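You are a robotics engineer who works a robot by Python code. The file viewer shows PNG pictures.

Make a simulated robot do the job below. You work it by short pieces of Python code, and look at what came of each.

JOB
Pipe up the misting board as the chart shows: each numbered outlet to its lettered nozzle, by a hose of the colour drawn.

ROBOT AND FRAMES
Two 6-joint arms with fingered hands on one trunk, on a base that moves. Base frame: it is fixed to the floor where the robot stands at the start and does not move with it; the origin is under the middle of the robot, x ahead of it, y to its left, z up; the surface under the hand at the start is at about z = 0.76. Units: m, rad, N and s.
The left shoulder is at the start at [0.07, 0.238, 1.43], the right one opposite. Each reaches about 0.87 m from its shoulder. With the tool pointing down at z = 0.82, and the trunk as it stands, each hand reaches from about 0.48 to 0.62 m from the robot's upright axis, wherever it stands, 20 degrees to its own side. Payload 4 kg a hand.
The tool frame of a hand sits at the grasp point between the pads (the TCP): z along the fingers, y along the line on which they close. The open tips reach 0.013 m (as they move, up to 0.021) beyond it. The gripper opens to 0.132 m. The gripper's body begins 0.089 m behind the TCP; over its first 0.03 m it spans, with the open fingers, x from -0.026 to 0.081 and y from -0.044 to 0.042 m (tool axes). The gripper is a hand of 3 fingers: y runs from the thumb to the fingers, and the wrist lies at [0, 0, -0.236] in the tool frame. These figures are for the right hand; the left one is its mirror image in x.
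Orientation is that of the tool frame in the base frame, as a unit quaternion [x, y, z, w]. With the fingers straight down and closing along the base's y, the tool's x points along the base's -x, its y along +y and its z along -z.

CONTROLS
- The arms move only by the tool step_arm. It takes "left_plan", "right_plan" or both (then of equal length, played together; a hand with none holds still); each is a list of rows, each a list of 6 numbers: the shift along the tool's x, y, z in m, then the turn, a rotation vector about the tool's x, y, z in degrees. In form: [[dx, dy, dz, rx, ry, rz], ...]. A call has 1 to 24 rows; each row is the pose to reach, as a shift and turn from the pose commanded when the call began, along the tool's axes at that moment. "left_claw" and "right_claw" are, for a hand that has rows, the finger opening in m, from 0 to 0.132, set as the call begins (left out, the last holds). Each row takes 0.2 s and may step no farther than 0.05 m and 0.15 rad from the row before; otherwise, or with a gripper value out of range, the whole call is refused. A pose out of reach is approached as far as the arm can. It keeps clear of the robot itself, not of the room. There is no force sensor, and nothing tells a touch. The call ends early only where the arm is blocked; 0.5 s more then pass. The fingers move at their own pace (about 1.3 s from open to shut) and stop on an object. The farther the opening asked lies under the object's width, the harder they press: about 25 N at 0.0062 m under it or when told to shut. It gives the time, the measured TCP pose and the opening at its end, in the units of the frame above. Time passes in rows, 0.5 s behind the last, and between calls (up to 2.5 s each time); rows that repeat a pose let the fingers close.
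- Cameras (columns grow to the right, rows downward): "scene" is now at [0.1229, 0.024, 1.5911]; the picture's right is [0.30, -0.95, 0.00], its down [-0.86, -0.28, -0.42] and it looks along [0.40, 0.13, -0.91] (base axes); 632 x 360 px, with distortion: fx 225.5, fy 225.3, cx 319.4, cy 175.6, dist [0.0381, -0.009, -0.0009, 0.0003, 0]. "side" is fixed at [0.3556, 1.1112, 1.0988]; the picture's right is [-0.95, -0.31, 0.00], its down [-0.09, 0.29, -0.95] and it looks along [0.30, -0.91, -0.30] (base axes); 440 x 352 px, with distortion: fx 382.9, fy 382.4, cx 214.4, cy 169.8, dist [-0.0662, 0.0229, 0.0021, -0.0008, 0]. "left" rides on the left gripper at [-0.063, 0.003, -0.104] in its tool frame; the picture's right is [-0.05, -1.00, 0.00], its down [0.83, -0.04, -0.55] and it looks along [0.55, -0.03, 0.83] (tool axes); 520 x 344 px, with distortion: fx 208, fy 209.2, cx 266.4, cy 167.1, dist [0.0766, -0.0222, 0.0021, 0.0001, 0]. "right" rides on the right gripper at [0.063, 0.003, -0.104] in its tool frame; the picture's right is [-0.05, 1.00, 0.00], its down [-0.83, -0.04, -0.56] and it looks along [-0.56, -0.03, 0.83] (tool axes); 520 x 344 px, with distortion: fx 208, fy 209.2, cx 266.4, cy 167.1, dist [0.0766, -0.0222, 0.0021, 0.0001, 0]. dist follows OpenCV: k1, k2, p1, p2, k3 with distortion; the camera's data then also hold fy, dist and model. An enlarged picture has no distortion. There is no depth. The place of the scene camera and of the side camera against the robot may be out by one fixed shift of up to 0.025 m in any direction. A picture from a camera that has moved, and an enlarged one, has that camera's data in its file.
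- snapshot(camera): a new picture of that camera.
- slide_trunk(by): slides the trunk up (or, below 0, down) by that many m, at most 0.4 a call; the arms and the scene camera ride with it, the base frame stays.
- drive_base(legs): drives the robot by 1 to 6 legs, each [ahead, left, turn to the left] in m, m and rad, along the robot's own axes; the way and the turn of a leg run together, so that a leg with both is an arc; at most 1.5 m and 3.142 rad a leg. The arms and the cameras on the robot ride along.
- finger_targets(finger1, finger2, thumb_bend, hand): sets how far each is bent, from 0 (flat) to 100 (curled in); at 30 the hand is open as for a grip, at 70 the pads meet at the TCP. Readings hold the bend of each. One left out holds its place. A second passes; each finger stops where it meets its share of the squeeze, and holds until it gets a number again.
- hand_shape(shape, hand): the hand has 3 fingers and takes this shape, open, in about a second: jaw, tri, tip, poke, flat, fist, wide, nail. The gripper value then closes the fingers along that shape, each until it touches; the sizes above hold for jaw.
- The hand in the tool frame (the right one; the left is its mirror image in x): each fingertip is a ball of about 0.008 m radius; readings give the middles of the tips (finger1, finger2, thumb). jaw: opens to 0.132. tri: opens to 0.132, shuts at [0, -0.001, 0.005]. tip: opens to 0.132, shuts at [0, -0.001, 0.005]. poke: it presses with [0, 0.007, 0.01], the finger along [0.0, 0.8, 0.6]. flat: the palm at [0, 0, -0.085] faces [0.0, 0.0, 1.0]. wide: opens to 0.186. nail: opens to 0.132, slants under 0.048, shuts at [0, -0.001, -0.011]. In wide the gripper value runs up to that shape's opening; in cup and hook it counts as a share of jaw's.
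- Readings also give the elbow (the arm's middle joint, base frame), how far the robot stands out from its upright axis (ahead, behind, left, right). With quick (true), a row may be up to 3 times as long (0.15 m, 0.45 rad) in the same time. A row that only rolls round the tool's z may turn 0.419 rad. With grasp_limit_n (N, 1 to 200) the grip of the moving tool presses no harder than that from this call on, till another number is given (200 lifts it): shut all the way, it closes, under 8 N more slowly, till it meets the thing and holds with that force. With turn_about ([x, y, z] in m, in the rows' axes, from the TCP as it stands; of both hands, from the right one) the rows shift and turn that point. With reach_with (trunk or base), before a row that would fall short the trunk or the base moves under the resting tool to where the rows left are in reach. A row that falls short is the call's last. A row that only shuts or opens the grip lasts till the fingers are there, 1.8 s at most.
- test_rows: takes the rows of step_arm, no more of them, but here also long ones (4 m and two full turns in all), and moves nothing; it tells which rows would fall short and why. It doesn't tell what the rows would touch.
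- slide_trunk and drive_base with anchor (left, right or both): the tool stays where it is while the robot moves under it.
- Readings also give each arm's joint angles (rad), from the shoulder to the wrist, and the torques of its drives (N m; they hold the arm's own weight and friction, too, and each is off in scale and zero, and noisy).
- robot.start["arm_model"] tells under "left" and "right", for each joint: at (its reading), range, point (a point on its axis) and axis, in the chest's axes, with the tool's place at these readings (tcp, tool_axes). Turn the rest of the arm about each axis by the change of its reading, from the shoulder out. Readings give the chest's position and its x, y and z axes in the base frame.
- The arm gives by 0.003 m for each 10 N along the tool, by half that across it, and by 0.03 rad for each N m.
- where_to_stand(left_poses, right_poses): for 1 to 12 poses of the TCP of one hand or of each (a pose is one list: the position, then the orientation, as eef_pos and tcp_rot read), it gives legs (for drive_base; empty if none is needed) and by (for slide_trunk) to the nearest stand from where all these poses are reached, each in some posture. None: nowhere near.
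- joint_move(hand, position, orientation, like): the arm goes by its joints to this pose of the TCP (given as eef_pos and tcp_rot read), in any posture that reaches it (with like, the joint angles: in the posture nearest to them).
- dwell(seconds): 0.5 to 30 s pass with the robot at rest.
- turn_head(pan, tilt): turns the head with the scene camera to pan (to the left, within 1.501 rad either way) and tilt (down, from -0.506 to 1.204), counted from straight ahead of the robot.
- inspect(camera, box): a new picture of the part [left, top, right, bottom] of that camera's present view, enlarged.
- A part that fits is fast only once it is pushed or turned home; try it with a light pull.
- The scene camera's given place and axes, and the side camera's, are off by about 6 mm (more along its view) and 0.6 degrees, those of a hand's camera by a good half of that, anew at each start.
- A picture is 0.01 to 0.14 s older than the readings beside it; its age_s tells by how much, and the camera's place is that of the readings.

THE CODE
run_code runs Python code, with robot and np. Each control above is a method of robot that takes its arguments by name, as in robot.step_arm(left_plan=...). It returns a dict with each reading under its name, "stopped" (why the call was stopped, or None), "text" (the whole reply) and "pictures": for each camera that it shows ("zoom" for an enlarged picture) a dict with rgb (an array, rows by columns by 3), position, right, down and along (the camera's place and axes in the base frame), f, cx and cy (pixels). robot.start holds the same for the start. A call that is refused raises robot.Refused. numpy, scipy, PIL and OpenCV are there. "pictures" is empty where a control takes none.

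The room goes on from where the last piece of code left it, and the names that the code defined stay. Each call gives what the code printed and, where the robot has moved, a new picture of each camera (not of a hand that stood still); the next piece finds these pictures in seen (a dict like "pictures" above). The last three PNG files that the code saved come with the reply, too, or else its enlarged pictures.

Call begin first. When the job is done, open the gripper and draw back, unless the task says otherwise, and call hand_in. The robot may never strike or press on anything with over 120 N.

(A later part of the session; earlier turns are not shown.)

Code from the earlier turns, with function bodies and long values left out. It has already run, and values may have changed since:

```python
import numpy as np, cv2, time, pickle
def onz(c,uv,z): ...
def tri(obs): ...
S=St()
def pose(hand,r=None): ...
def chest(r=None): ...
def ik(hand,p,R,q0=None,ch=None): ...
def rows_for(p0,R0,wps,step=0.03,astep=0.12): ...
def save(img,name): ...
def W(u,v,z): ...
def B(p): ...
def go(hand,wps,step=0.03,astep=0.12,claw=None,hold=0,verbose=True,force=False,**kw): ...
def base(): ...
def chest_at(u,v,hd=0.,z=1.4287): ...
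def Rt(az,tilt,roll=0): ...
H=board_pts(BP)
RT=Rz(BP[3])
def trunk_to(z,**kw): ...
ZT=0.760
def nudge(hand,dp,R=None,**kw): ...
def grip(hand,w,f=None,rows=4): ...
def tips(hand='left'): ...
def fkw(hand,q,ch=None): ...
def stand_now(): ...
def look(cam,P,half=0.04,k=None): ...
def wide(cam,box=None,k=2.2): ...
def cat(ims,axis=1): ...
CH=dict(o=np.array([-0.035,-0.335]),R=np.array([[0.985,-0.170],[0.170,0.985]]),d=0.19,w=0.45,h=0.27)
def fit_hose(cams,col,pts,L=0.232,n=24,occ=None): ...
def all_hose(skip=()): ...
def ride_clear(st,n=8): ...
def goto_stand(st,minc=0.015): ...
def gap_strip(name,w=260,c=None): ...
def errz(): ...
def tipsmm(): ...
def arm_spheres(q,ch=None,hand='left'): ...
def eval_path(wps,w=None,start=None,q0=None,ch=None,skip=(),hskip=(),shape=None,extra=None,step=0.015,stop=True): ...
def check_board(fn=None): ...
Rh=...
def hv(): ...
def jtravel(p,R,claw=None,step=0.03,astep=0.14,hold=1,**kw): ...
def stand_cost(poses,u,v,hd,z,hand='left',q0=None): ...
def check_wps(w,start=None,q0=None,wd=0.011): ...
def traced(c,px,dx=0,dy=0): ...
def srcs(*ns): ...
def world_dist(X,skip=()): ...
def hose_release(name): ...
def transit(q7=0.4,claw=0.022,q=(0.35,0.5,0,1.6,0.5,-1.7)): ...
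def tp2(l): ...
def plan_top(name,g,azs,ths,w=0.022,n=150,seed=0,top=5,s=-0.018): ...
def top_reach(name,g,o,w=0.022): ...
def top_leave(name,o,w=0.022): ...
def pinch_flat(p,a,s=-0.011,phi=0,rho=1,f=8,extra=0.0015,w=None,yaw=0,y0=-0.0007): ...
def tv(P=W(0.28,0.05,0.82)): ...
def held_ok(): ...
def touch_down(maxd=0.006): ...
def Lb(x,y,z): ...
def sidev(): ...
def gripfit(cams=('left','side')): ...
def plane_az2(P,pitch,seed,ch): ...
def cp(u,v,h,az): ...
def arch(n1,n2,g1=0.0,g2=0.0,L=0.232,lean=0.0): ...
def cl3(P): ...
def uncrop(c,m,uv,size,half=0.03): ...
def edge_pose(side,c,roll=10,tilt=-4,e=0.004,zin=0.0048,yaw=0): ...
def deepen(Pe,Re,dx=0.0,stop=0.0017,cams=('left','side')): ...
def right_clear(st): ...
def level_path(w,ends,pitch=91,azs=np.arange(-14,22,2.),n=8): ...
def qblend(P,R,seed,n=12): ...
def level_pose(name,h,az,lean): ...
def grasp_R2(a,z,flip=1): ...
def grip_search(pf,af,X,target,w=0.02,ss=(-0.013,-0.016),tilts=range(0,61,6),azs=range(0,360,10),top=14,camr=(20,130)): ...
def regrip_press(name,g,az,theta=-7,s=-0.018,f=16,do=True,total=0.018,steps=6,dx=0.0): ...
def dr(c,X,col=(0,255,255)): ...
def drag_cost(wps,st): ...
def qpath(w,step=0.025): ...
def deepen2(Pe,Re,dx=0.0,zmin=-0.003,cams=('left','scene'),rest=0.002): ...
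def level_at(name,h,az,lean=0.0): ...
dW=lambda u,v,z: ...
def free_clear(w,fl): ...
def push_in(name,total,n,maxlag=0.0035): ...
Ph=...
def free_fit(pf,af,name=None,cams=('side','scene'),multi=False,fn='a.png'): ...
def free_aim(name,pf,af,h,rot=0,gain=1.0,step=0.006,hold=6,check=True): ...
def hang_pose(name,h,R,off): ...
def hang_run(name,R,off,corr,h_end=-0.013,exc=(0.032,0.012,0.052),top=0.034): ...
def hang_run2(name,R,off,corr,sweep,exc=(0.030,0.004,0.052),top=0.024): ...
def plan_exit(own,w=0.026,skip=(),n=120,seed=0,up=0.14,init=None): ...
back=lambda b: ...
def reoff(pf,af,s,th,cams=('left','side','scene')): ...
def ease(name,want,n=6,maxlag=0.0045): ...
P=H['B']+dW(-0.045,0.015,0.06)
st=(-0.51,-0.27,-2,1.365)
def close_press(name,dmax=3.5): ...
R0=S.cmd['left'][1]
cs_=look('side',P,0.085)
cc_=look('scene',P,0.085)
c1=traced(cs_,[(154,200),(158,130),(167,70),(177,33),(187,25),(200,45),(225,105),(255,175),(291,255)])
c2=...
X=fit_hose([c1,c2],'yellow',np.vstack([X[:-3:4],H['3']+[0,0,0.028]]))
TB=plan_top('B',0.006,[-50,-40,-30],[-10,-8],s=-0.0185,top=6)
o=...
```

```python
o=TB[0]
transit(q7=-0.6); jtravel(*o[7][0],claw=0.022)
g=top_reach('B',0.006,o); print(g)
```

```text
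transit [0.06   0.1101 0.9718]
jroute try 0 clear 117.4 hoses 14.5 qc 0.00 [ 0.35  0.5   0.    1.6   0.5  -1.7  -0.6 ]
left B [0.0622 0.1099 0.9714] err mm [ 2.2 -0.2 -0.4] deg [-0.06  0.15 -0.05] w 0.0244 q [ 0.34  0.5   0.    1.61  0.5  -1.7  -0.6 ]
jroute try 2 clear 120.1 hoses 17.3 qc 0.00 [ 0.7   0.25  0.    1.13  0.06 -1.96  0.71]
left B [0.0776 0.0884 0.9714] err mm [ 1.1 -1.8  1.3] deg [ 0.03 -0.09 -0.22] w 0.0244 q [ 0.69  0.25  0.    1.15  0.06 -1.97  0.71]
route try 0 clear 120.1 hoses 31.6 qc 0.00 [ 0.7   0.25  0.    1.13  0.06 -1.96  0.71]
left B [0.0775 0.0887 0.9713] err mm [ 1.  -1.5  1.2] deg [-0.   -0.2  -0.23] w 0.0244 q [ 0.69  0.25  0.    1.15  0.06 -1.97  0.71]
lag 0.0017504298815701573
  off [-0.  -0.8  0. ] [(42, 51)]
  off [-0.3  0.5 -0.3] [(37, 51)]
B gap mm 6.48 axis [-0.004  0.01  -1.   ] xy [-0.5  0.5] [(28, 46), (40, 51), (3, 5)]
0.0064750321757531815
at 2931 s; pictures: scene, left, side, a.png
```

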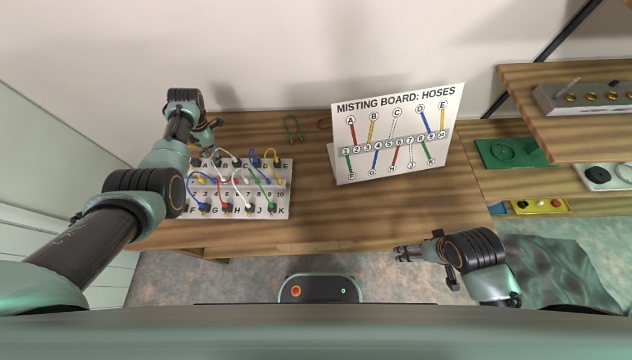

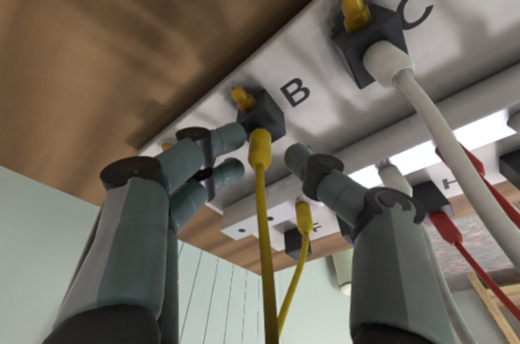

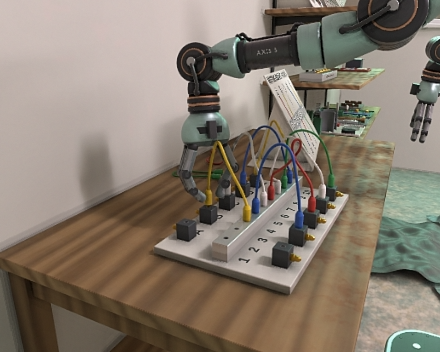

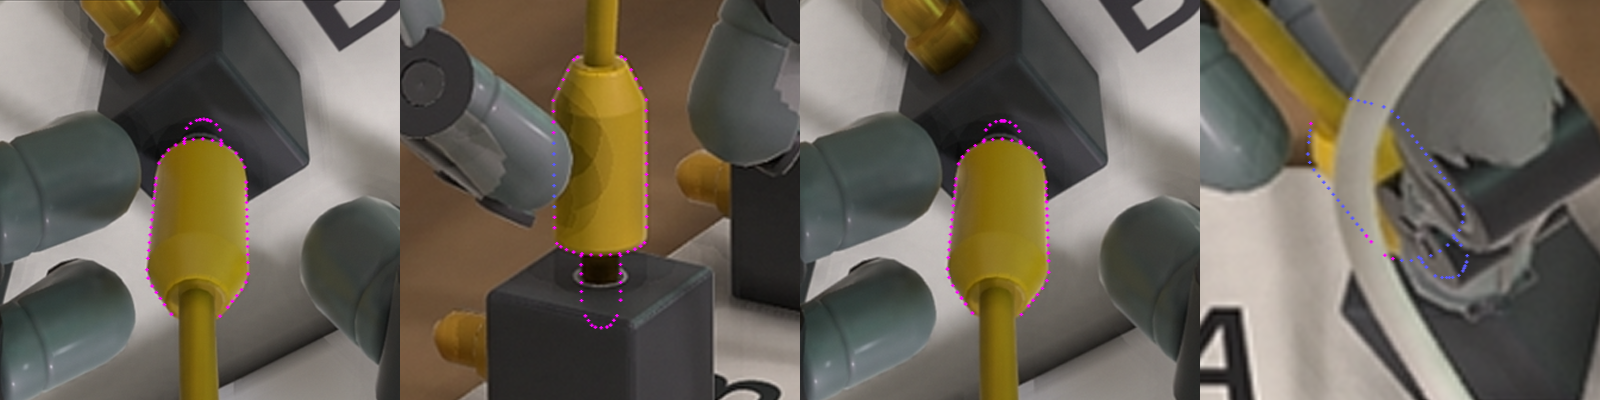

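```python
R0=S.cmd['left'][1]; nudge('left',-R0[:,0]*[1,1,0]*0.0008,step=0.002,hold=3,verbose=False)
close_press('B',dmax=3.5)
```

```text
grip 0.0047 [70.0, 68.0, 69.0] [[-12.0, 6.9, 4.2], [11.1, 11.4, 4.9], [0.1, -9.3, 2.9]]
at 2934 s; pictures: scene, left, side, a.png
```

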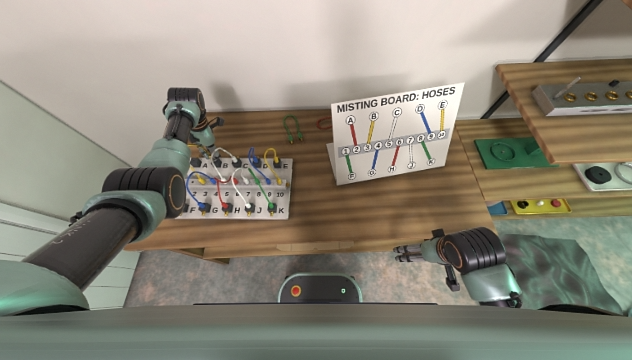

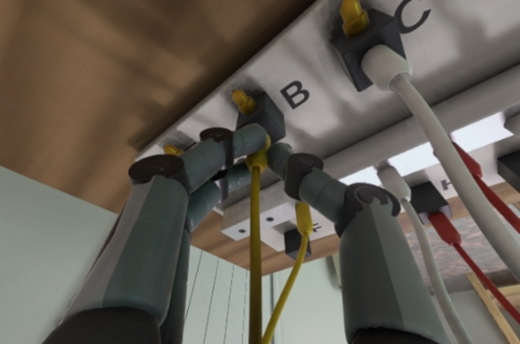

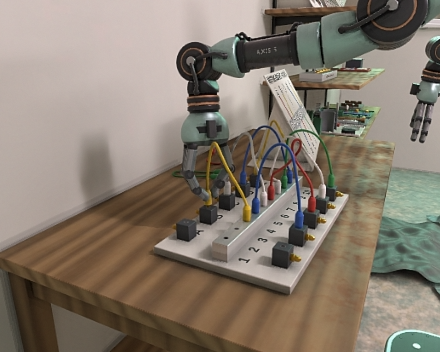

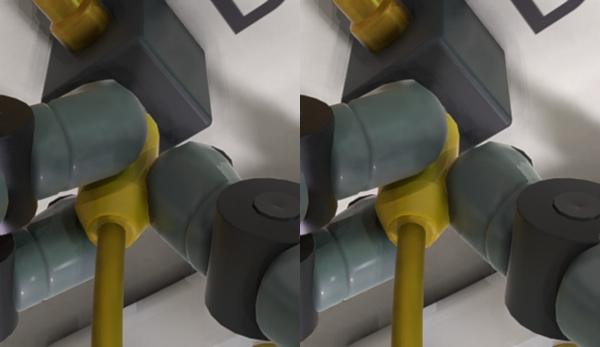

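```python
grip('left',0.018,rows=5); R0=S.cmd['left'][1]; nudge('left',R0[:,0]*[1,1,0]*0.001,step=0.002,hold=3,verbose=False)
close_press('B',dmax=3.5)
```

```text
grip 0.0179 [64.0, 64.0, 65.0] [[-11.9, 16.7, 6.0], [12.0, 16.5, 5.7], [0.4, -17.7, 3.7]]
grip 0.0032 [70.0, 69.0, 69.0] [[-12.5, 7.5, 5.7], [12.2, 10.2, 4.5], [-0.5, -8.5, 3.1]]
  down 0.4 mm  F [ 0.  -0.7 -4. ] [[-12.5, 7.5, 5.7], [12.2, 10.2, 4.5], [-0.5, -8.5, 3.1]]
  down -0.1 mm  F [ 0.2 -0.5 -8.4] [[-12.5, 7.5, 5.7], [12.2, 10.2, 4.5], [-0.5, -8.5, 3.1]]
  down 2.2 mm  F [  1.    0.9 -11. ] [[-12.5, 7.5, 5.7], [12.2, 10.2, 4.5], [-0.5, -8.5, 3.1]]
  down 5.3 mm  F [  2.5   0.8 -11.7] [[-12.5, 7.5, 5.7], [12.2, 10.2, 4.5], [-0.5, -8.5, 3.1]]
  down 7.0 mm  F [  2.4   1.1 -13.7] [[-12.5, 7.5, 5.7], [12.2, 10.2, 4.5], [-0.5, -8.5, 3.1]]
  down 7.4 mm  F [  3.4   0.8 -17.8] [[-11.7, 7.4, 5.0], [12.8, 9.0, 4.3], [-0.5, -8.5, 3.1]]
lag 9.1 tips above top [13.2 18.1 16.9]
at 2946 s; pictures: scene, left, side, b.png, a.png
```

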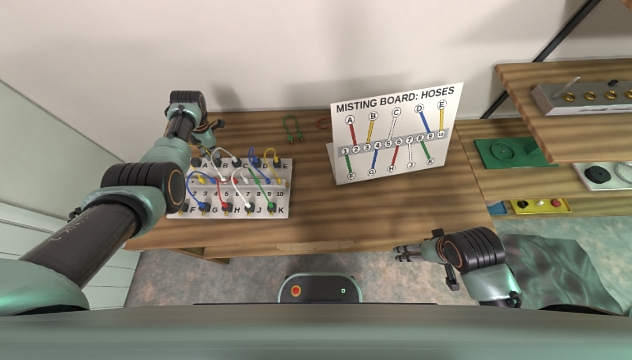

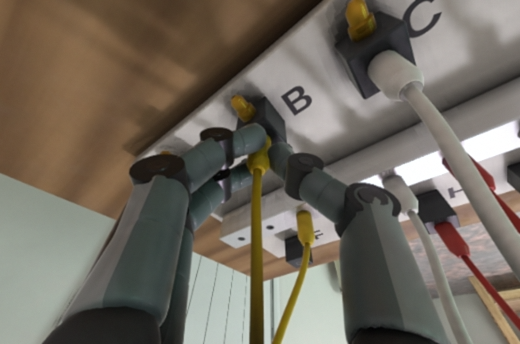

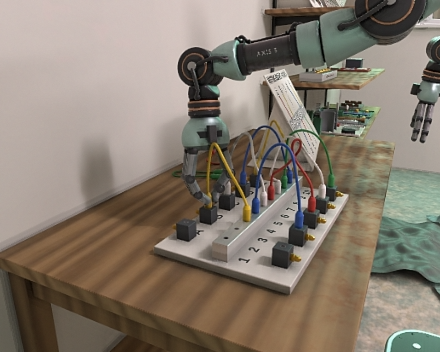

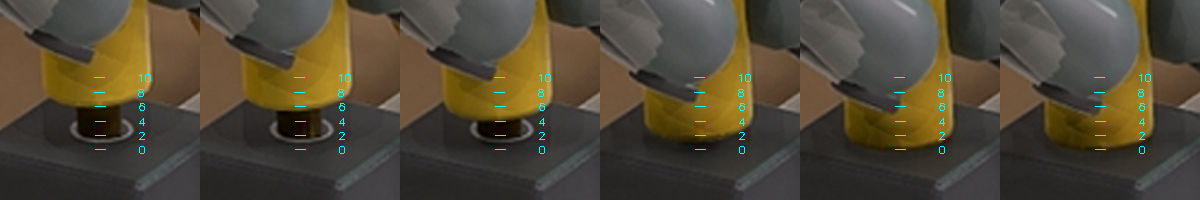

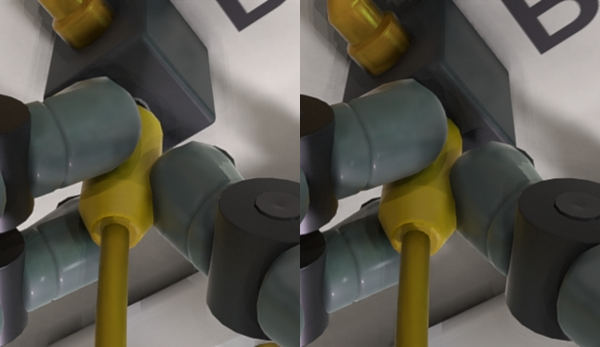

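```python
top_leave('B',o); HOSES['3']=HOSES.pop('cur')
save(cat([gap_strip('3',300),gap_strip('B',300)]),'b.png'); cs=check_board()
cR=look('side',W(0.25,-0.3,0.77),0.14); save(cR['rgb'],'a.png'); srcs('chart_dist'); print(CH)
```

```text
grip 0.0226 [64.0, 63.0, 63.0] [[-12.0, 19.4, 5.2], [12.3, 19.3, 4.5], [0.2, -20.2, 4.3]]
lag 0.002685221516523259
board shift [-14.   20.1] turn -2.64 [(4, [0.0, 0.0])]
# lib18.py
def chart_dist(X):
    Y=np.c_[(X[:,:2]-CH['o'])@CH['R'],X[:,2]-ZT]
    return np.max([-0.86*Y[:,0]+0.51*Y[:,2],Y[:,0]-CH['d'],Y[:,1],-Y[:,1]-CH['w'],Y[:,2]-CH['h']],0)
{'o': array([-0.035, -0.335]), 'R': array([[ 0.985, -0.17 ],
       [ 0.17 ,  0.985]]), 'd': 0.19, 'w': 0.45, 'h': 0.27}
at 2956 s; pictures: scene, left, side, b.png, a.png
```

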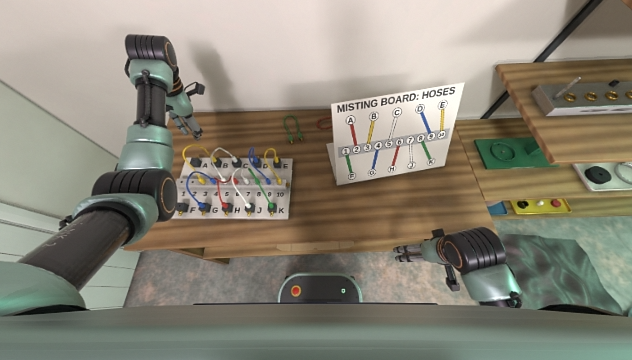

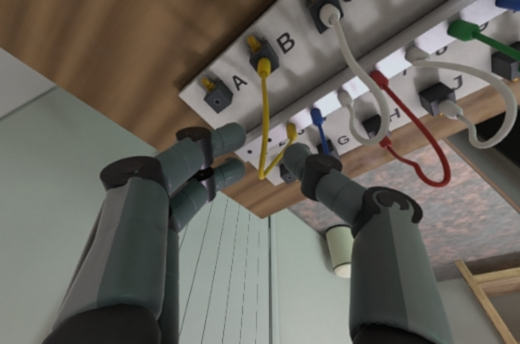

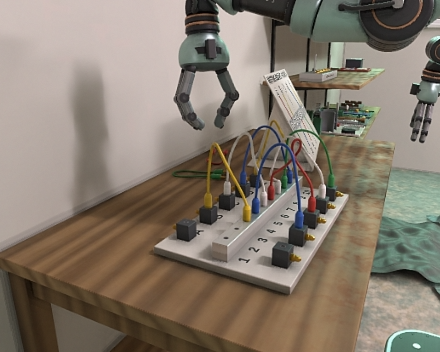

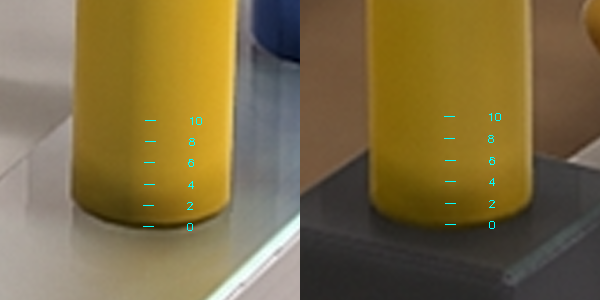

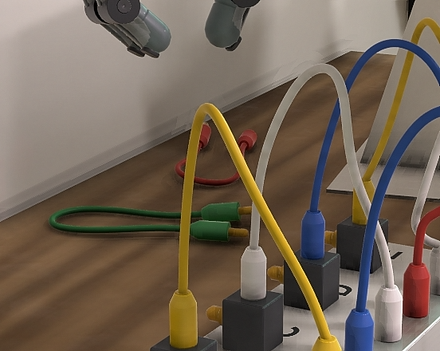

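```python
cR=look('side',W(0.26,-0.33,0.77),0.07); cS=look('scene',W(0.26,-0.27,0.77),0.12)
save(cat([cR['rgb'],cS['rgb'][:351]]),'a.png')
print(np.round(chest()[0],3),S.r['left_elbow'] if 'left_elbow' in S.r else [k for k in S.r])
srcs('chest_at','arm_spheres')
```

```text
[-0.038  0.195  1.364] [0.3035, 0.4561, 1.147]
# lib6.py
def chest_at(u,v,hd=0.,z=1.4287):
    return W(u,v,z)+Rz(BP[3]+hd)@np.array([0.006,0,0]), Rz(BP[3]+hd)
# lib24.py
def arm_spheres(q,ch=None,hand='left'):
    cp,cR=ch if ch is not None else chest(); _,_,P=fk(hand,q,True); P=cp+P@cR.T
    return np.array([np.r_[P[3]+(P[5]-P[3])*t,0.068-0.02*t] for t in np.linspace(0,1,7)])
at 2956 s; pictures: a.png
```

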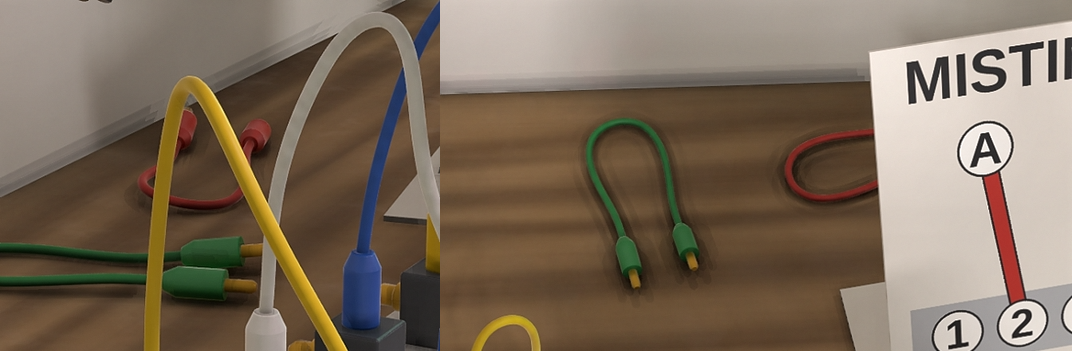

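```python
for n_,px in[('red plug back',(187,124)),('red plug front',(257,135)),('loop',(145,182)),('loop2',(170,201)),('loop3',(215,204)),('leg',(238,195))]: print(n_,np.round(B(onz(cR,px,0.767 if 'plug' in n_ else 0.7625)),3))
for n_,px in[('loop tip',(790,172)),('back leg',(810,146)),('back leg',(870,133)),('front leg',(815,196)),('front leg',(875,186)),('green top',(625,122)),('g1',(627,255)),('g2',(686,240)),('g1 tip',(636,288)),('g2 tip',(695,269))]: print(n_,np.round(B(onz(cS,(px[0]-440,px[1]),0.7625 if n_[0]!='g' or 'top' in n_ else 0.767)),3))
print(np.round(B(onz(cS,(841-440,289),0.762)),3),np.round(B(onz(cR,(384,216),0.762)),3))
def reach_table(P_,R_,stands):
    out=[]
    for s_ in stands:
        ch=chest_at(*s_); c_,qs=stand_cost([(P_,R_)],*s_); A=arm_spheres(qs[0],ch); ca=(world_dist(B(A[:,:3]))-A[:,3]).min(); ha=(np.linalg.norm(A[:,None,:3]-all_hose()[None],axis=2)-A[:,3:4]).min()
        out.append((round(c_+max(0,0.02-ca)*100+max(0,0.02-ha)*100,2),s_,np.round(qs[0],2),round(ca,3),round(ha,3),round(right_clear(s_),3)))
    return sorted(out,key=lambda t:t[0])
stands=[(u,v,hd,z) for u in(-0.49,) for v in(-0.35,-0.45,-0.55,-0.62) for hd in(-25,-40) for z in(1.2,1.26,1.32)]
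for az,tilt in[(0,0),(0,15),(0,25),(-20,25),(20,20)]:
    R_=Rt(az,tilt); P_=W(0.275,-0.30,0.775); print(az,tilt,clearance(P_,R_,0.0),reach_table(P_,R_,stands)[:2])
```

```text
red plug back [ 0.326 -0.424  0.767]
red plug front [ 0.281 -0.42   0.767]
loop [ 0.3   -0.324  0.762]
loop2 [ 0.273 -0.3    0.762]
loop3 [ 0.25  -0.305  0.762]
leg [ 0.247 -0.324  0.762]
loop tip [ 0.272 -0.295  0.762]
back leg [ 0.296 -0.31   0.762]
back leg [ 0.307 -0.354  0.763]
front leg [ 0.25  -0.312  0.762]
front leg [ 0.257 -0.355  0.762]
green top [ 0.324 -0.175  0.763]
g1 [ 0.2   -0.179  0.767]
g2 [ 0.211 -0.22   0.767]
g1 tip [ 0.172 -0.186  0.767]
g2 tip [ 0.186 -0.227  0.767]
[ 0.169 -0.326  0.762] [ 0.167 -0.325  0.762]
0 0 (np.float64(-0.004000000000000101), 60) [(np.float64(4.29), (-0.49, -0.35, -40, 1.2), array([ 0.65,  0.59,  0.  ,  0.94,  0.46, -1.67,  1.94]), np.float64(-0.023), np.float64(0.042), np.float64(0.191)), (np.float64(4.76), (-0.49, -0.35, -40, 1.26), array([ 0.68,  0.53,  0.  ,  0.73,  0.41, -1.49,  1.88]), np.float64(-0.028), np.float64(0.089), np.float64(0.191))]
0 15 (np.float64(-0.002990432678862118), 31) [(np.float64(4.84), (-0.49, -0.45, -40, 1.2), array([ 0.16,  0.91,  0.  ,  1.35,  0.76, -1.37,  2.11]), np.float64(-0.028), np.float64(0.037), np.float64(0.191)), (np.float64(4.92), (-0.49, -0.35, -40, 1.26), array([ 0.38,  0.57,  0.  ,  1.16,  0.4 , -1.37,  2.06]), np.float64(-0.029), np.float64(0.047), np.float64(0.191))]
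0 25 (np.float64(-0.0349418411242429), 57) [(np.float64(4.51), (-0.49, -0.35, -40, 1.26), array([ 0.24,  0.57,  0.  ,  1.33,  0.31, -1.23,  2.18]), np.float64(-0.025), np.float64(0.028), np.float64(0.191)), (np.float64(4.51), (-0.49, -0.35, -40, 1.32), array([ 0.27,  0.49,  0.  ,  1.12,  0.25, -1.06,  2.13]), np.float64(-0.025), np.float64(0.069), np.float64(0.201))]
-20 25 (np.float64(-0.023218029543754327), 57) [(np.float64(3.34), (-0.49, -0.35, -25, 1.26), array([ 0.54,  0.25,  0.  ,  1.04,  0.23, -1.16,  1.53]), np.float64(-0.013), np.float64(0.047), np.float64(0.112)), (np.float64(3.34), (-0.49, -0.35, -25, 1.32), array([ 0.59,  0.22,  0.  ,  0.77,  0.22, -0.94,  1.48]), np.float64(-0.013), np.float64(0.075), np.float64(0.126))]
20 20 (np.float64(-0.016104352344899715), 57) [(np.float64(7.06), (-0.49, -0.45, -40, 1.2), array([ 0.16,  0.85,  0.  ,  1.42,  0.56, -1.42,  2.51]), np.float64(-0.051), np.float64(0.033), np.float64(0.191)), (np.float64(7.16), (-0.49, -0.35, -40, 1.26), array([ 0.37,  0.5 ,  0.  ,  1.19,  0.2 , -1.39,  2.46]), np.float64(-0.052), np.float64(0.05), np.float64(0.191))]
at 2956 s; pictures: none, as the robot has not moved
```

```python
cT=look('side',W(0.12,-0.33,1.0),0.06); save(cT['rgb'],'a.png')
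def hook_pose(u,v,az,tilt,h=0.0092,roll=0):
    R=Rt(az,tilt,roll); t=np.array([0.012,0.008,0.005]); return W(u,v,ZT+h)-R@t,R
sp0=hand_spheres(0.0); up_=sp0[sp0[:,2]<-0.02]; hp=all_hose()
for u,v in[(0.276,-0.322),(0.268,-0.265),(0.18,-0.268),(0.06,-0.262),(-0.06,-0.265)]:
    row=[]
    for az in(-90,-60,-30):
        for tilt in(8,18,28):
            P_,R_=hook_pose(u,v,az,tilt); row.append((az,tilt,round(clearance(P_,R_,sp=up_)[0]*1000),round(hose_clear(P_,R_,hp,sp=sp0)*1000)))
    print((u,v),row)
stands=[(u,v,hd,z) for u in(-0.49,) for v in(-0.25,-0.33,-0.41,-0.49) for hd in(-25,-35,-45) for z in(1.2,1.26,1.32)]
for az,tilt in[(-90,18),(-60,18),(-60,28),(-45,28)]:
    print(az,tilt,reach_table(*hook_pose(0.276,-0.322,az,tilt),stands)[:3])
```

```text
(0.276, -0.322) [(-90, 8, 24, 227), (-90, 18, 23, 205), (-90, 28, 21, 186), (-60, 8, 24, 223), (-60, 18, 23, 185), (-60, 28, 18, 148), (-30, 8, 13, 226), (-30, 18, 7, 185), (-30, 28, -23, 144)]
(0.268, -0.265) [(-90, 8, 24, 188), (-90, 18, 23, 178), (-90, 28, 21, 167), (-60, 8, 24, 189), (-60, 18, 23, 155), (-60, 28, 21, 123), (-30, 8, 21, 189), (-30, 18, 9, 148), (-30, 28, 19, 106)]
(0.18, -0.268) [(-90, 8, -6, 123), (-90, 18, 3, 104), (-90, 28, 7, 87), (-60, 8, -11, 123), (-60, 18, 4, 86), (-60, 28, 10, 49), (-30, 8, -21, 127), (-30, 18, -15, 89), (-30, 28, -14, 51)]
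(0.06, -0.262) [(-90, 8, -19, 61), (-90, 18, 3, 32), (-90, 28, 21, -1), (-60, 8, -21, 71), (-60, 18, 1, 40), (-60, 28, 21, 12), (-30, 8, -6, 71), (-30, 18, 7, 59), (-30, 28, 13, 52)]
(-0.06, -0.265) [(-90, 8, 24, 83), (-90, 18, 23, 65), (-90, 28, 21, 26), (-60, 8, 24, 79), (-60, 18, 23, 70), (-60, 28, 21, 48), (-30, 8, 24, 74), (-30, 18, 23, 73), (-30, 28, 21, 73)]
-90 18 [(0.0, (-0.49, -0.25, -35, 1.2), array([ 0.85,  0.34,  0.  ,  0.71,  0.51, -1.48,  0.35]), np.float64(0.02), np.float64(0.028), np.float64(0.164)), (0.0, (-0.49, -0.25, -45, 1.26), array([ 0.62,  0.55,  0.  ,  0.79,  0.73, -1.37,  0.37]), np.float64(0.022), np.float64(0.049), np.float64(0.218)), (np.float64(0.19), (-0.49, -0.41, -45, 1.2), array([ 0.25,  0.97,  0.  ,  1.09,  1.22, -1.42,  0.36]), np.float64(0.018), np.float64(0.036), np.float64(0.218))]
-60 18 [(np.float64(2.37), (-0.49, -0.25, -45, 1.26), array([ 0.49,  0.54,  0.  ,  1.  ,  0.63, -1.29,  1.01]), np.float64(-0.004), np.float64(0.031), np.float64(0.218)), (np.float64(2.42), (-0.49, -0.41, -45, 1.2), array([ 0.09,  1.02,  0.  ,  1.28,  1.18, -1.24,  1.03]), np.float64(-0.004), np.float64(0.037), np.float64(0.218)), (np.float64(2.49), (-0.49, -0.25, -45, 1.32), array([ 0.55,  0.47,  0.  ,  0.73,  0.61, -1.11,  0.89]), np.float64(-0.005), np.float64(0.08), np.float64(0.227))]
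-60 28 [(0.0, (-0.49, -0.25, -25, 1.26), array([ 0.85,  0.12,  0.  ,  0.53,  0.45, -1.04,  0.72]), np.float64(0.026), np.float64(0.054), np.float64(0.112)), (0.0, (-0.49, -0.25, -35, 1.32), array([ 0.68,  0.3 ,  0.  ,  0.59,  0.63, -0.95,  0.7 ]), np.float64(0.026), np.float64(0.071), np.float64(0.176)), (0.0, (-0.49, -0.25, -45, 1.32), array([ 0.4 ,  0.53,  0.  ,  0.89,  0.82, -0.98,  0.85]), np.float64(0.028), np.float64(0.052), np.float64(0.227))]
-45 28 [(np.float64(1.52), (-0.49, -0.25, -25, 1.26), array([ 0.76,  0.09,  0.  ,  0.7 ,  0.29, -1.03,  1.08]), np.float64(0.005), np.float64(0.046), np.float64(0.112)), (np.float64(1.52), (-0.49, -0.25, -35, 1.32), array([ 0.59,  0.27,  0.  ,  0.74,  0.45, -0.91,  1.1 ]), np.float64(0.005), np.float64(0.061), np.float64(0.176)), (np.float64(1.52), (-0.49, -0.25, -45, 1.32), array([ 0.34,  0.5 ,  0.  ,  1.  ,  0.63, -0.94,  1.24]), np.float64(0.005), np.float64(0.046), np.float64(0.227))]
at 2956 s; pictures: a.png
```

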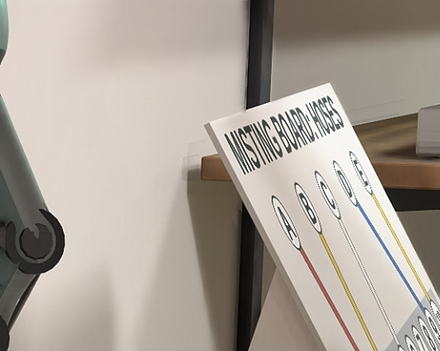

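```python
drag=[hook_pose(0.277,-0.325,-65,26),hook_pose(0.268,-0.262,-65,26),hook_pose(0.18,-0.258,-62,27),hook_pose(0.06,-0.258,-55,24),hook_pose(-0.03,-0.262,-50,20)]
def path_report(wps,s_,step=0.03):
    ps=[wps[0]]+rows_for(*wps[0],wps[1:],step,0.2); ch=chest_at(*s_); c_,qs=stand_cost(ps,*s_); ca=ha=1
    for q in qs:
        A=arm_spheres(q,ch); ca=min(ca,(world_dist(B(A[:,:3]))-A[:,3]).min()); ha=min(ha,(np.linalg.norm(A[:,None,:3]-hp[None],axis=2)-A[:,3:4]).min())
    qs=np.array(qs); return round(c_+max(0,0.02-ca)*100+max(0,0.02-ha)*100,2),s_,np.round(qs.min(0),2),np.round(qs.max(0),2),round(ca,3),round(ha,3)
res=[path_report(drag,(u,v,hd,z),0.06) for u in(-0.505,) for v in(-0.22,-0.28,-0.34,-0.40) for hd in(-25,-33,-41) for z in(1.26,1.3,1.34)]
for r in sorted(res,key=lambda t:t[0])[:6]: print(r)
print([(round(clearance(p_,R_,sp=up_)[0]*1000),round(hose_clear(p_,R_,hp,sp=sp0)*1000)) for p_,R_ in rows_for(*drag[0],drag[1:],0.03,0.2)])
```

```text
(np.float64(0.33), (-0.505, -0.34, -41, 1.26), array([-0.79,  0.66,  0.  ,  0.97,  0.55, -1.18,  0.68]), array([ 0.41,  1.21,  0.  ,  2.22,  1.21, -0.69,  2.14]), np.float64(0.019), np.float64(0.026))
(np.float64(0.43), (-0.505, -0.34, -41, 1.3), array([-0.7 ,  0.6 ,  0.  ,  0.8 ,  0.53, -1.09,  0.56]), array([ 0.46,  0.94,  0.  ,  2.1 ,  1.15, -0.79,  1.86]), np.float64(0.016), np.float64(0.025))
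(np.float64(0.5), (-0.505, -0.28, -41, 1.3), array([-0.5 ,  0.5 ,  0.  ,  0.73,  0.41, -1.19,  0.65]), array([ 0.57,  0.71,  0.  ,  2.08,  0.96, -1.01,  1.65]), np.float64(0.018), np.float64(0.017))
(np.float64(0.66), (-0.505, -0.28, -41, 1.26), array([-0.51,  0.54,  0.  ,  0.92,  0.46, -1.25,  0.75]), array([ 0.52,  0.82,  0.  ,  2.2 ,  0.99, -1.04,  1.77]), np.float64(0.021), np.float64(0.013))
(np.float64(0.91), (-0.505, -0.22, -41, 1.3), array([-0.34,  0.22,  0.  ,  0.57,  0.23, -1.33,  0.67]), array([ 0.71,  0.54,  0.  ,  2.02,  0.79, -1.02,  1.51]), np.float64(0.02), np.float64(0.011))
(np.float64(0.97), (-0.505, -0.34, -41, 1.34), array([-0.63,  0.55,  0.  ,  0.51,  0.5 , -1.  ,  0.4 ]), array([ 0.58,  0.78,  0.  ,  1.97,  1.12, -0.81,  1.68]), np.float64(0.01), np.float64(0.027))
[(22, 151), (22, 142), (22, 134), (22, 105), (16, 77), (16, 51), (9, 31), (12, 18), (16, 16), (19, 24), (20, 43), (21, 55), (23, 59)]
at 2956 s; pictures: none, as the robot has not moved
```

```python
c0=wide('scene',[200,215,420,320],k=4); c1=wide('side',[330,200,440,352],k=3)
save(c0['rgb'],'a.png'); save(c1['rgb'],'b.png'); print(base(),stand_now()); print(robot.start['text'][:1500])
```

```text
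[-0.0417  0.193  -0.173 ] (np.float64(-0.5082996085741656), np.float64(-0.27351616370633514), np.float64(-1.7461766483339094), np.float64(1.3637))
t: 0.0
left_eef_pos: [0.3765, 0.4505, 1.008]
left_tcp_rot: [-0.001, 1.0, -0.001, -0.001]
left_width: 0.1319
left_shape: jaw
left_bend: [30.0, 30.0, 30.0]
left_fingertips: [[-0.0119, 0.0736, 0.0054], [0.0122, 0.0742, 0.0045], [-0.0005, -0.0757, 0.0043]]
left_joint angles: [-0.215, 1.079, 0.0, 1.92, 1.038, -1.527, 1.876]
left_joint torques: [6.1, 10.57, 0.32, 1.93, -0.1, -0.07, -0.04]
left_elbow: [0.065, 0.5192, 1.2742]
right_eef_pos: [0.4323, -0.2379, 0.9035]
right_tcp_rot: [0.0, 1.0, 0.0, -0.001]
right_width: 0.132
right_shape: jaw
right_bend: [30.0, 30.0, 30.0]
right_fingertips: [[0.0119, 0.0739, 0.005], [-0.0122, 0.0731, 0.0046], [0.0002, -0.0748, 0.0029]]
right_joint angles: [0.049, 0.0, 0.0, 1.707, 0.0, -1.756, -1.571]
right_joint torques: [7.48, -0.17, -0.38, 6.22, 0.05, -0.11, -0.04]
right_elbow: [0.1156, -0.2382, 1.1117]
trunk travel left (down, up): [-0.875, 0.065]
robot x, y, heading: [-0.004, 0.0007, -0.001]
stands out: [0.47, 0.235, 0.597, 0.322]
chest position: [0.0018, 0.0028, 1.4294]
chest axes: [[1.0, 0.0, -0.0017], [0.0, 1.0, -0.001], [0.0017, 0.001, 1.0]]
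head pan, tilt: [0.309, 1.134]
at 2956 s; pictures: a.png, b.png
```

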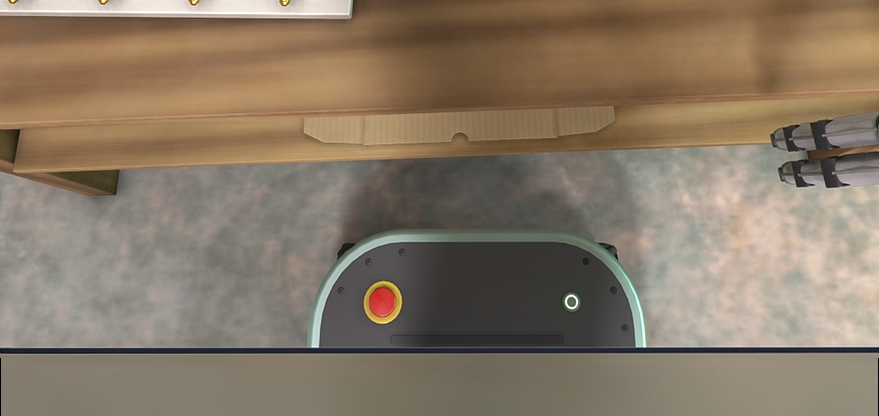

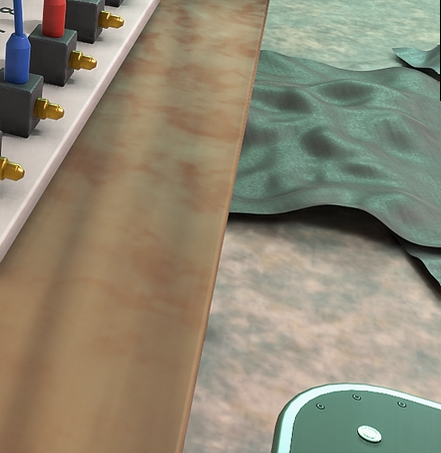

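```python
bt=tri([(c0,(571,301)),(c1,(370,434))]); print(B(bt[0]),bt[1]); zb=bt[0][2]
b0=np.array(stand_now()[:2])
for px in[(480,229),(400,230),(350,250),(320,285),(309,340),(343,246),(612,246),(645,340)]:
    q=B(onz(c0,px,zb))[:2]-b0; print(px,np.round(q,3),round(np.linalg.norm(q),3))
for z in(0.15,0.25,0.35,0.45): print(z,np.round(B(onz(c0,(480,155),z)),3),np.round(B(onz(c0,(15,172),z)),3))
print(np.round(B(onz(c0,(117,194),0)),3))
```

```text
[-0.3664 -0.3962  0.2501] [0.0012, 0.0012]
(480, 229) [ 0.23  -0.012] 0.231
(400, 230) [0.233 0.092] 0.25
(350, 250) [0.211 0.156] 0.263
(320, 285) [0.172 0.193] 0.259
(309, 340) [0.112 0.204] 0.233
(343, 246) [0.217 0.165] 0.272
(612, 246) [ 0.204 -0.181] 0.273
(645, 340) [ 0.097 -0.21 ] 0.232
0.15 [-0.172 -0.289  0.15 ] [-0.171  0.381  0.15 ]
0.25 [-0.186 -0.289  0.25 ] [-0.186  0.332  0.25 ]
0.35 [-0.2   -0.288  0.35 ] [-0.2    0.284  0.35 ]
0.45 [-0.215 -0.288  0.45 ] [-0.214  0.236  0.45 ]
[-0.189  0.285  0.   ]
at 2956 s; pictures: none, as the robot has not moved
```

```python
jtravel(W(-0.14,0.22,1.03),Rt(-25,20),claw=0.0,hold=0)
st=(-0.505,-0.34,-41,1.364); print(ride_clear(st)); goto_stand(st); print(B(pose('left')[0]))
Ph,Rh=drag[0]
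for z in(1.364,1.32,1.28): print(z,stand_cost([(Ph+dW(0,0.07,0.09),Rh)],-0.505,-0.34,-41,z),stand_cost([(W(0.22,-0.18,0.95),Rh)],-0.505,-0.34,-41,z))
```

```text
Traceback (most recent call last):
  File "code554", line 1, in <module>
    jtravel(W(-0.14,0.22,1.03),Rt(-25,20),claw=0.0,hold=0)
    ~~~~~~~^^^^^^^^^^^^^^^^^^^^^^^^^^^^^^^^^^^^^^^^^^^^^^^
  File "code165", line 4, in jtravel
    try: return go('left',jroute(p,R,max(claw or 0,S.r['left_width'],0),**kw),claw=claw,step=step,astep=astep,hold=hold)
                          ~~~~~~^^^^^^^^^^^^^^^^^^^^^^^^^^^^^^^^^^^^^^^^^^^^^
  File "code163", line 5, in jroute
    if e>0.001: raise MoveErr(f'goal unreachable {e:.4f} {q1}')
                ^^^^^^^^^^^^^^^^^^^^^^^^^^^^^^^^^^^^^^^^^^^^^^^
MoveErr: goal unreachable 0.0796 [-0.3505  1.5709  0.      1.7556  1.6332 -1.1783  1.3001]
at 2956 s; pictures: none, as the robot has not moved
```

```python
st=(-0.505,-0.34,-41,1.364); c0_,R0_=chest_at(*stand_now()); c1_,R1_c=chest_at(*st); M=R1_c@R0_.T
for q in[(0.1,0.9,0,1.6,0.8,-1.3,1.0),(0.0,1.0,0,1.7,0.9,-1.1,1.0),(0.1,1.0,0,1.6,0.9,-1.2,1.0),(-0.1,1.1,0,1.7,1.0,-1.0,1.2)]:
    p_,R_=fkw('left',np.array(q))[:2]; print(q,B(p_),'after turn',B(c1_+M@(p_-c0_)),np.round((M@R_)[:,2]@RT,2),np.round((M@R_)[:,0]@RT,2))
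```

```text
(0.1, 0.9, 0, 1.6, 0.8, -1.3, 1.0) [0.0356 0.2357 0.9706] after turn [ 0.2384 -0.2899  0.9709] [ 0.35 -0.18 -0.92] [-0.2   0.94 -0.26]
(0.0, 1.0, 0, 1.7, 0.9, -1.1, 1.0) [0.0492 0.2156 0.9958] after turn [ 0.2362 -0.314   0.9961] [ 0.42 -0.32 -0.85] [-0.07  0.92 -0.37]
(0.1, 1.0, 0, 1.6, 0.9, -1.2, 1.0) [0.0544 0.2535 1.008 ] after turn [ 0.2642 -0.288   1.0083] [ 0.41 -0.25 -0.88] [-0.17  0.93 -0.34]
(-0.1, 1.1, 0, 1.7, 1.0, -1.0, 1.2) [0.0315 0.2276 0.9872] after turn [ 0.23   -0.2935  0.9875] [ 0.4  -0.32 -0.86] [-0.24  0.87 -0.44]
at 2956 s; pictures: none, as the robot has not moved
```

```python
jtravel(W(-0.16,0.02,1.0),Rt(-30,10),claw=0.0,hold=0)
print(ride_clear(st)); goto_stand(st); print(B(pose('left')[0]))
Ph,Rh=drag[0]
for z in(1.364,1.32,1.28): print(z,stand_cost([(Ph+dW(0,0.07,0.09),Rh)],-0.505,-0.34,-41,z),stand_cost([(W(0.1,-0.22,0.98),Rh)],-0.505,-0.34,-41,z))
```

```text
jroute try 6 clear 121.7 hoses 22.7 qc 0.00 [-0.3   0.99  0.    2.42  0.91 -1.6   1.77]
left B [-0.1596  0.0206  0.9996] err mm [ 0.4  0.6 -0.4] deg [-0.07 -0.07 -0.05] w 0.0 q [-0.3   0.99  0.    2.43  0.91 -1.6   1.78]
[np.float64(0.09030735298804954), np.float64(0.05750200219239575)]
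base B [-0.5039 -0.3349] hd -40.88
[-0.049  -0.3302  0.9998]
1.364 (1.3368328672918863e-10, [array([ 0.3205,  0.7662,  0.    ,  0.9157,  1.1083, -1.1265,  0.5934])]) (np.float64(19.941923578824795), [array([-0.5621,  1.5709,  0.    ,  1.7504,  1.6734, -0.7745,  1.2071])])
1.32 (7.663567234694141e-09, [array([ 0.2705,  0.8442,  0.    ,  1.0721,  1.1477, -1.1898,  0.7076])]) (np.float64(24.347732786766215), [array([-0.3921,  1.5709,  0.    ,  1.7639,  1.6715, -1.0138,  1.2534])])
1.28 (3.801797735755457e-11, [array([ 0.2475,  0.9171,  0.    ,  1.1789,  1.1919, -1.2399,  0.7916])]) (np.float64(26.893614588196073), [array([-0.2443,  1.5709,  0.    ,  1.7788,  1.6755, -1.2009,  1.2933])])
at 2965 s; pictures: scene, right, left, side
```

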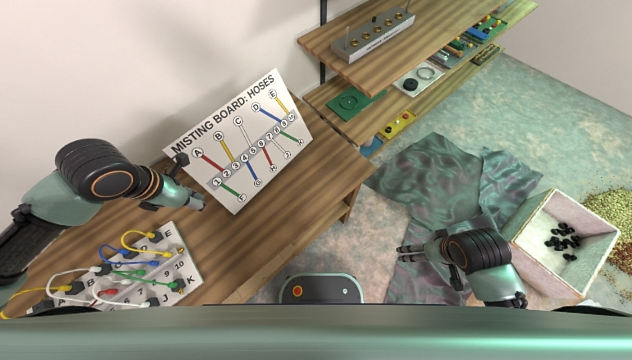

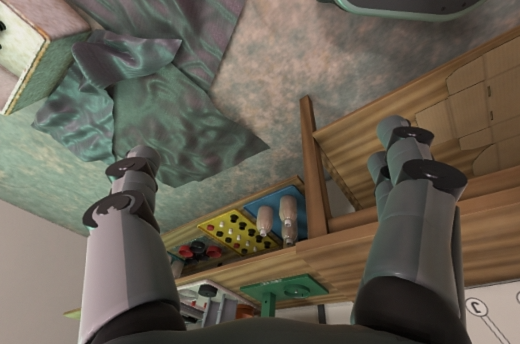

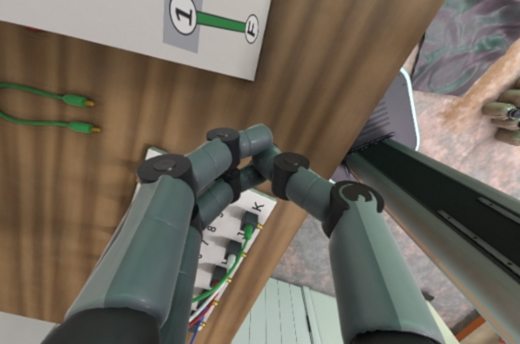

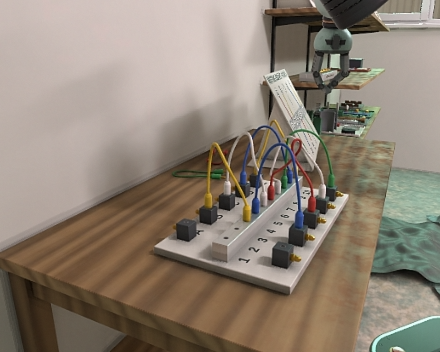

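```python
Pq,Rq=drag[-1]
w=[(Pq+dW(-0.01,-0.02,0.125),Rq)]; r=check_wps(w,wd=0.0)
assert r['qc']<6 and r['c']>0.01 and r['hc']>0.01
go('left',w,step=0.02,astep=0.08,verbose=False)
st=(-0.504,-0.335,-40.9,1.29); print(ride_clear(st)); trunk_to(1.29)
w=[(p_+[0,0,0.035],R_) for p_,R_ in drag[::-1][:-1]]+[(drag[0][0]+dW(0,0.015,0.035),drag[0][1])]; r=check_wps(w,wd=0.0)
```

```text
clear 48.9 hoses 108.8 qc 0.0 [-0.7   1.    0.    2.29  0.55 -1.05  2.08]
[np.float64(0.02535923463059364), np.float64(0.08581887483390042)]
chest z 1.2893
clear 7.3 hoses 38.5 qc 0.0 [ 0.41  0.68  0.    0.98  0.95 -1.19  0.72]
at 2971 s; pictures: scene, right, left, side
```

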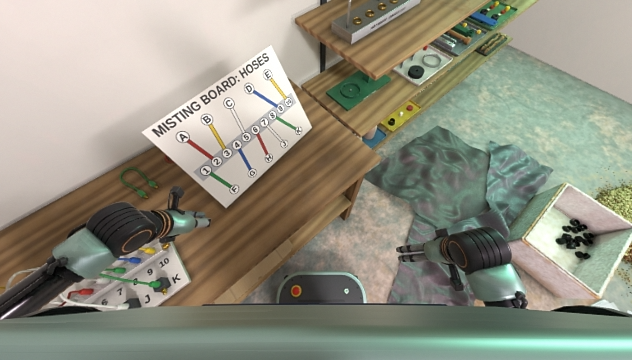

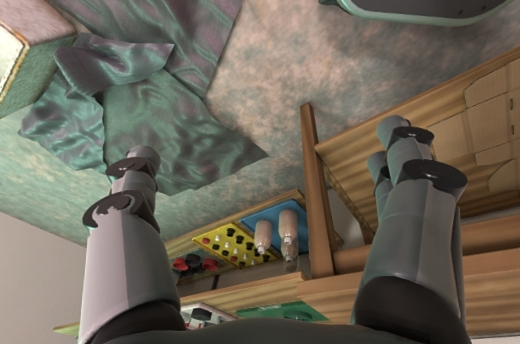

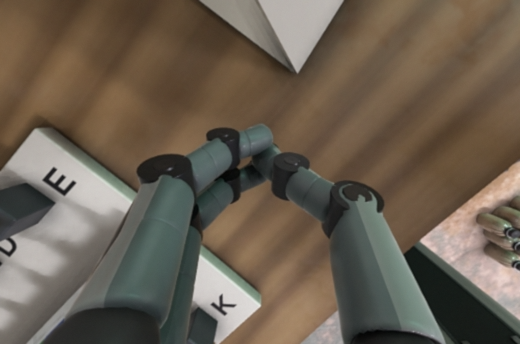

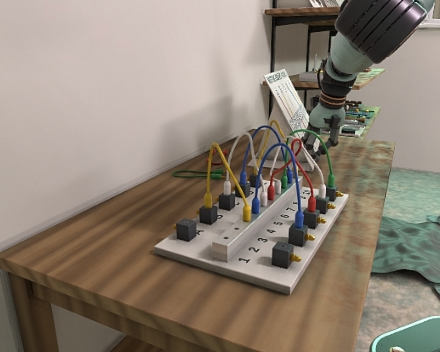

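```python
w=[(p_+dW(0,0.015,0.035),R_) for p_,R_ in drag[::-1]]; r=check_wps(w,wd=0.0)
assert r['qc']<6 and r['c']>0.008 and r['hc']>0.01
go('left',w,step=0.018,astep=0.08,hold=2,verbose=True); print(tipsmm())
cL=wide('left',k=2); save(cL['rgb'],'a.png')
```

```text
clear 20.5 hoses 23.5 qc 0.5 [ 0.41  0.68  0.    0.98  0.95 -1.19  0.72]
left B [ 0.2733 -0.3203  0.814 ] err mm [-0.1  0.9  0. ] deg [-0.13  0.07  0.25] w 0.0 q [ 0.39  0.69  0.    1.01  0.96 -1.19  0.74]
[[-12.4, 4.3, 3.5], [11.9, 3.6, 4.1], [0.2, -1.0, 2.5]]
at 2983 s; pictures: scene, left, side, a.png
```

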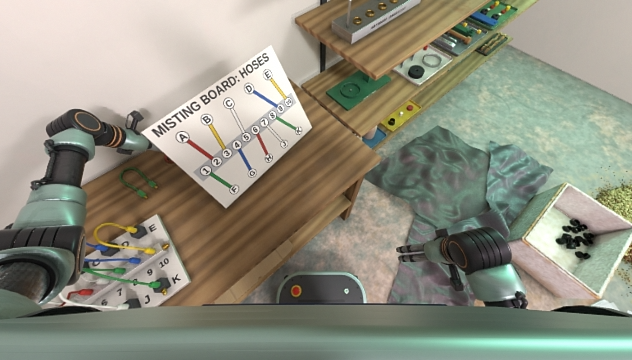

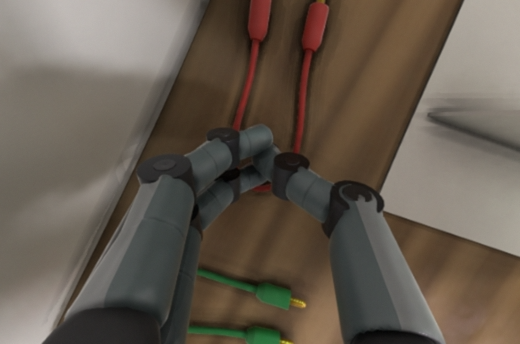

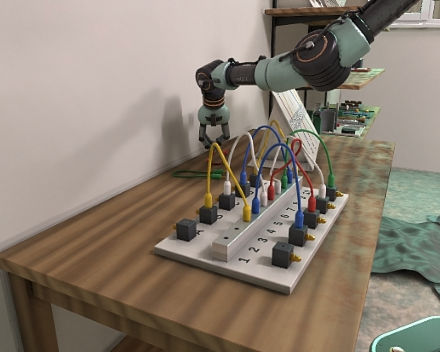

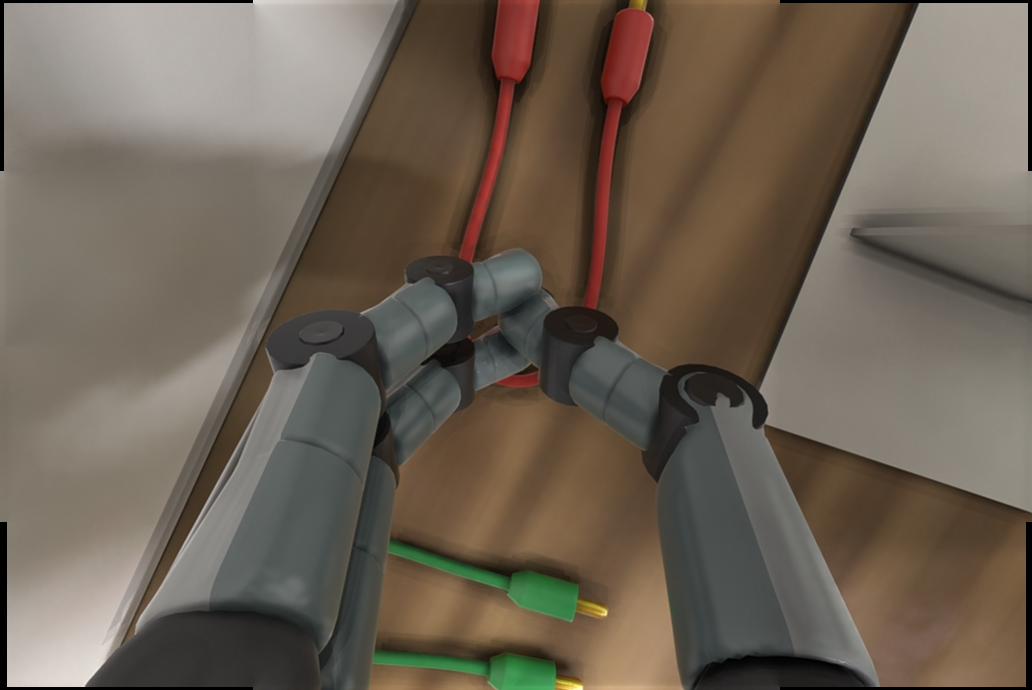

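```python
for px in[(520,383),(470,255),(592,300),(508,80),(615,103)]: print(np.round(B(onz(cL,px,0.7625)),4))
Ph,Rh=hook_pose(0.276,-0.322,-65,26,h=0.0085)
go('left',[(Ph+[0,0,0.012],Rh)],step=0.008,hold=2,verbose=False)
for k in range(10):
    nudge('left',[0,0,-0.0018],step=0.002,hold=1,verbose=False); tz=B(tips('left'))[:,2]; print(np.round(tz,4),round(errz()*1000,1))
    if errz()>0.0028 and tz.min()<0.7725: break
i1=hv()
nudge('left',dW(-0.005,0.045,0),step=0.008,hold=2,verbose=True); print(B(tips('left')))
cL=wide('left',k=1.5); save(cL['rgb'],'a.png')
```

```text
[ 0.2597 -0.2935  0.7625]
[ 0.3008 -0.3298  0.7625]
[ 0.25   -0.3368  0.7625]
[ 0.3173 -0.3935  0.7625]
[ 0.2782 -0.4056  0.7625]
[0.7903 0.7791 0.7857] -0.5
[0.788  0.7768 0.7834] -1.0
[0.7868 0.7756 0.7822] -0.4
[0.7865 0.7753 0.7819] 1.1
[0.7824 0.7712 0.7778] -1.2
[0.7812 0.77   0.7766] -0.6
[0.7809 0.7697 0.7763] 0.9
[0.7805 0.7694 0.7759] 2.3
[0.7804 0.7693 0.7758] 4.0
left B [ 0.2683 -0.2886  0.7781] err mm [ 0.9 -0.4  4. ] deg [-0.2  -0.05  0.19] w 0.0 q [ 0.35  0.7   0.    0.9   1.03 -1.1   0.62]
[[ 0.2776 -0.2982  0.7804]
 [ 0.267  -0.2791  0.7708]
 [ 0.2678 -0.2898  0.7758]]
at 2994 s; pictures: scene, left, side, a.png
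```

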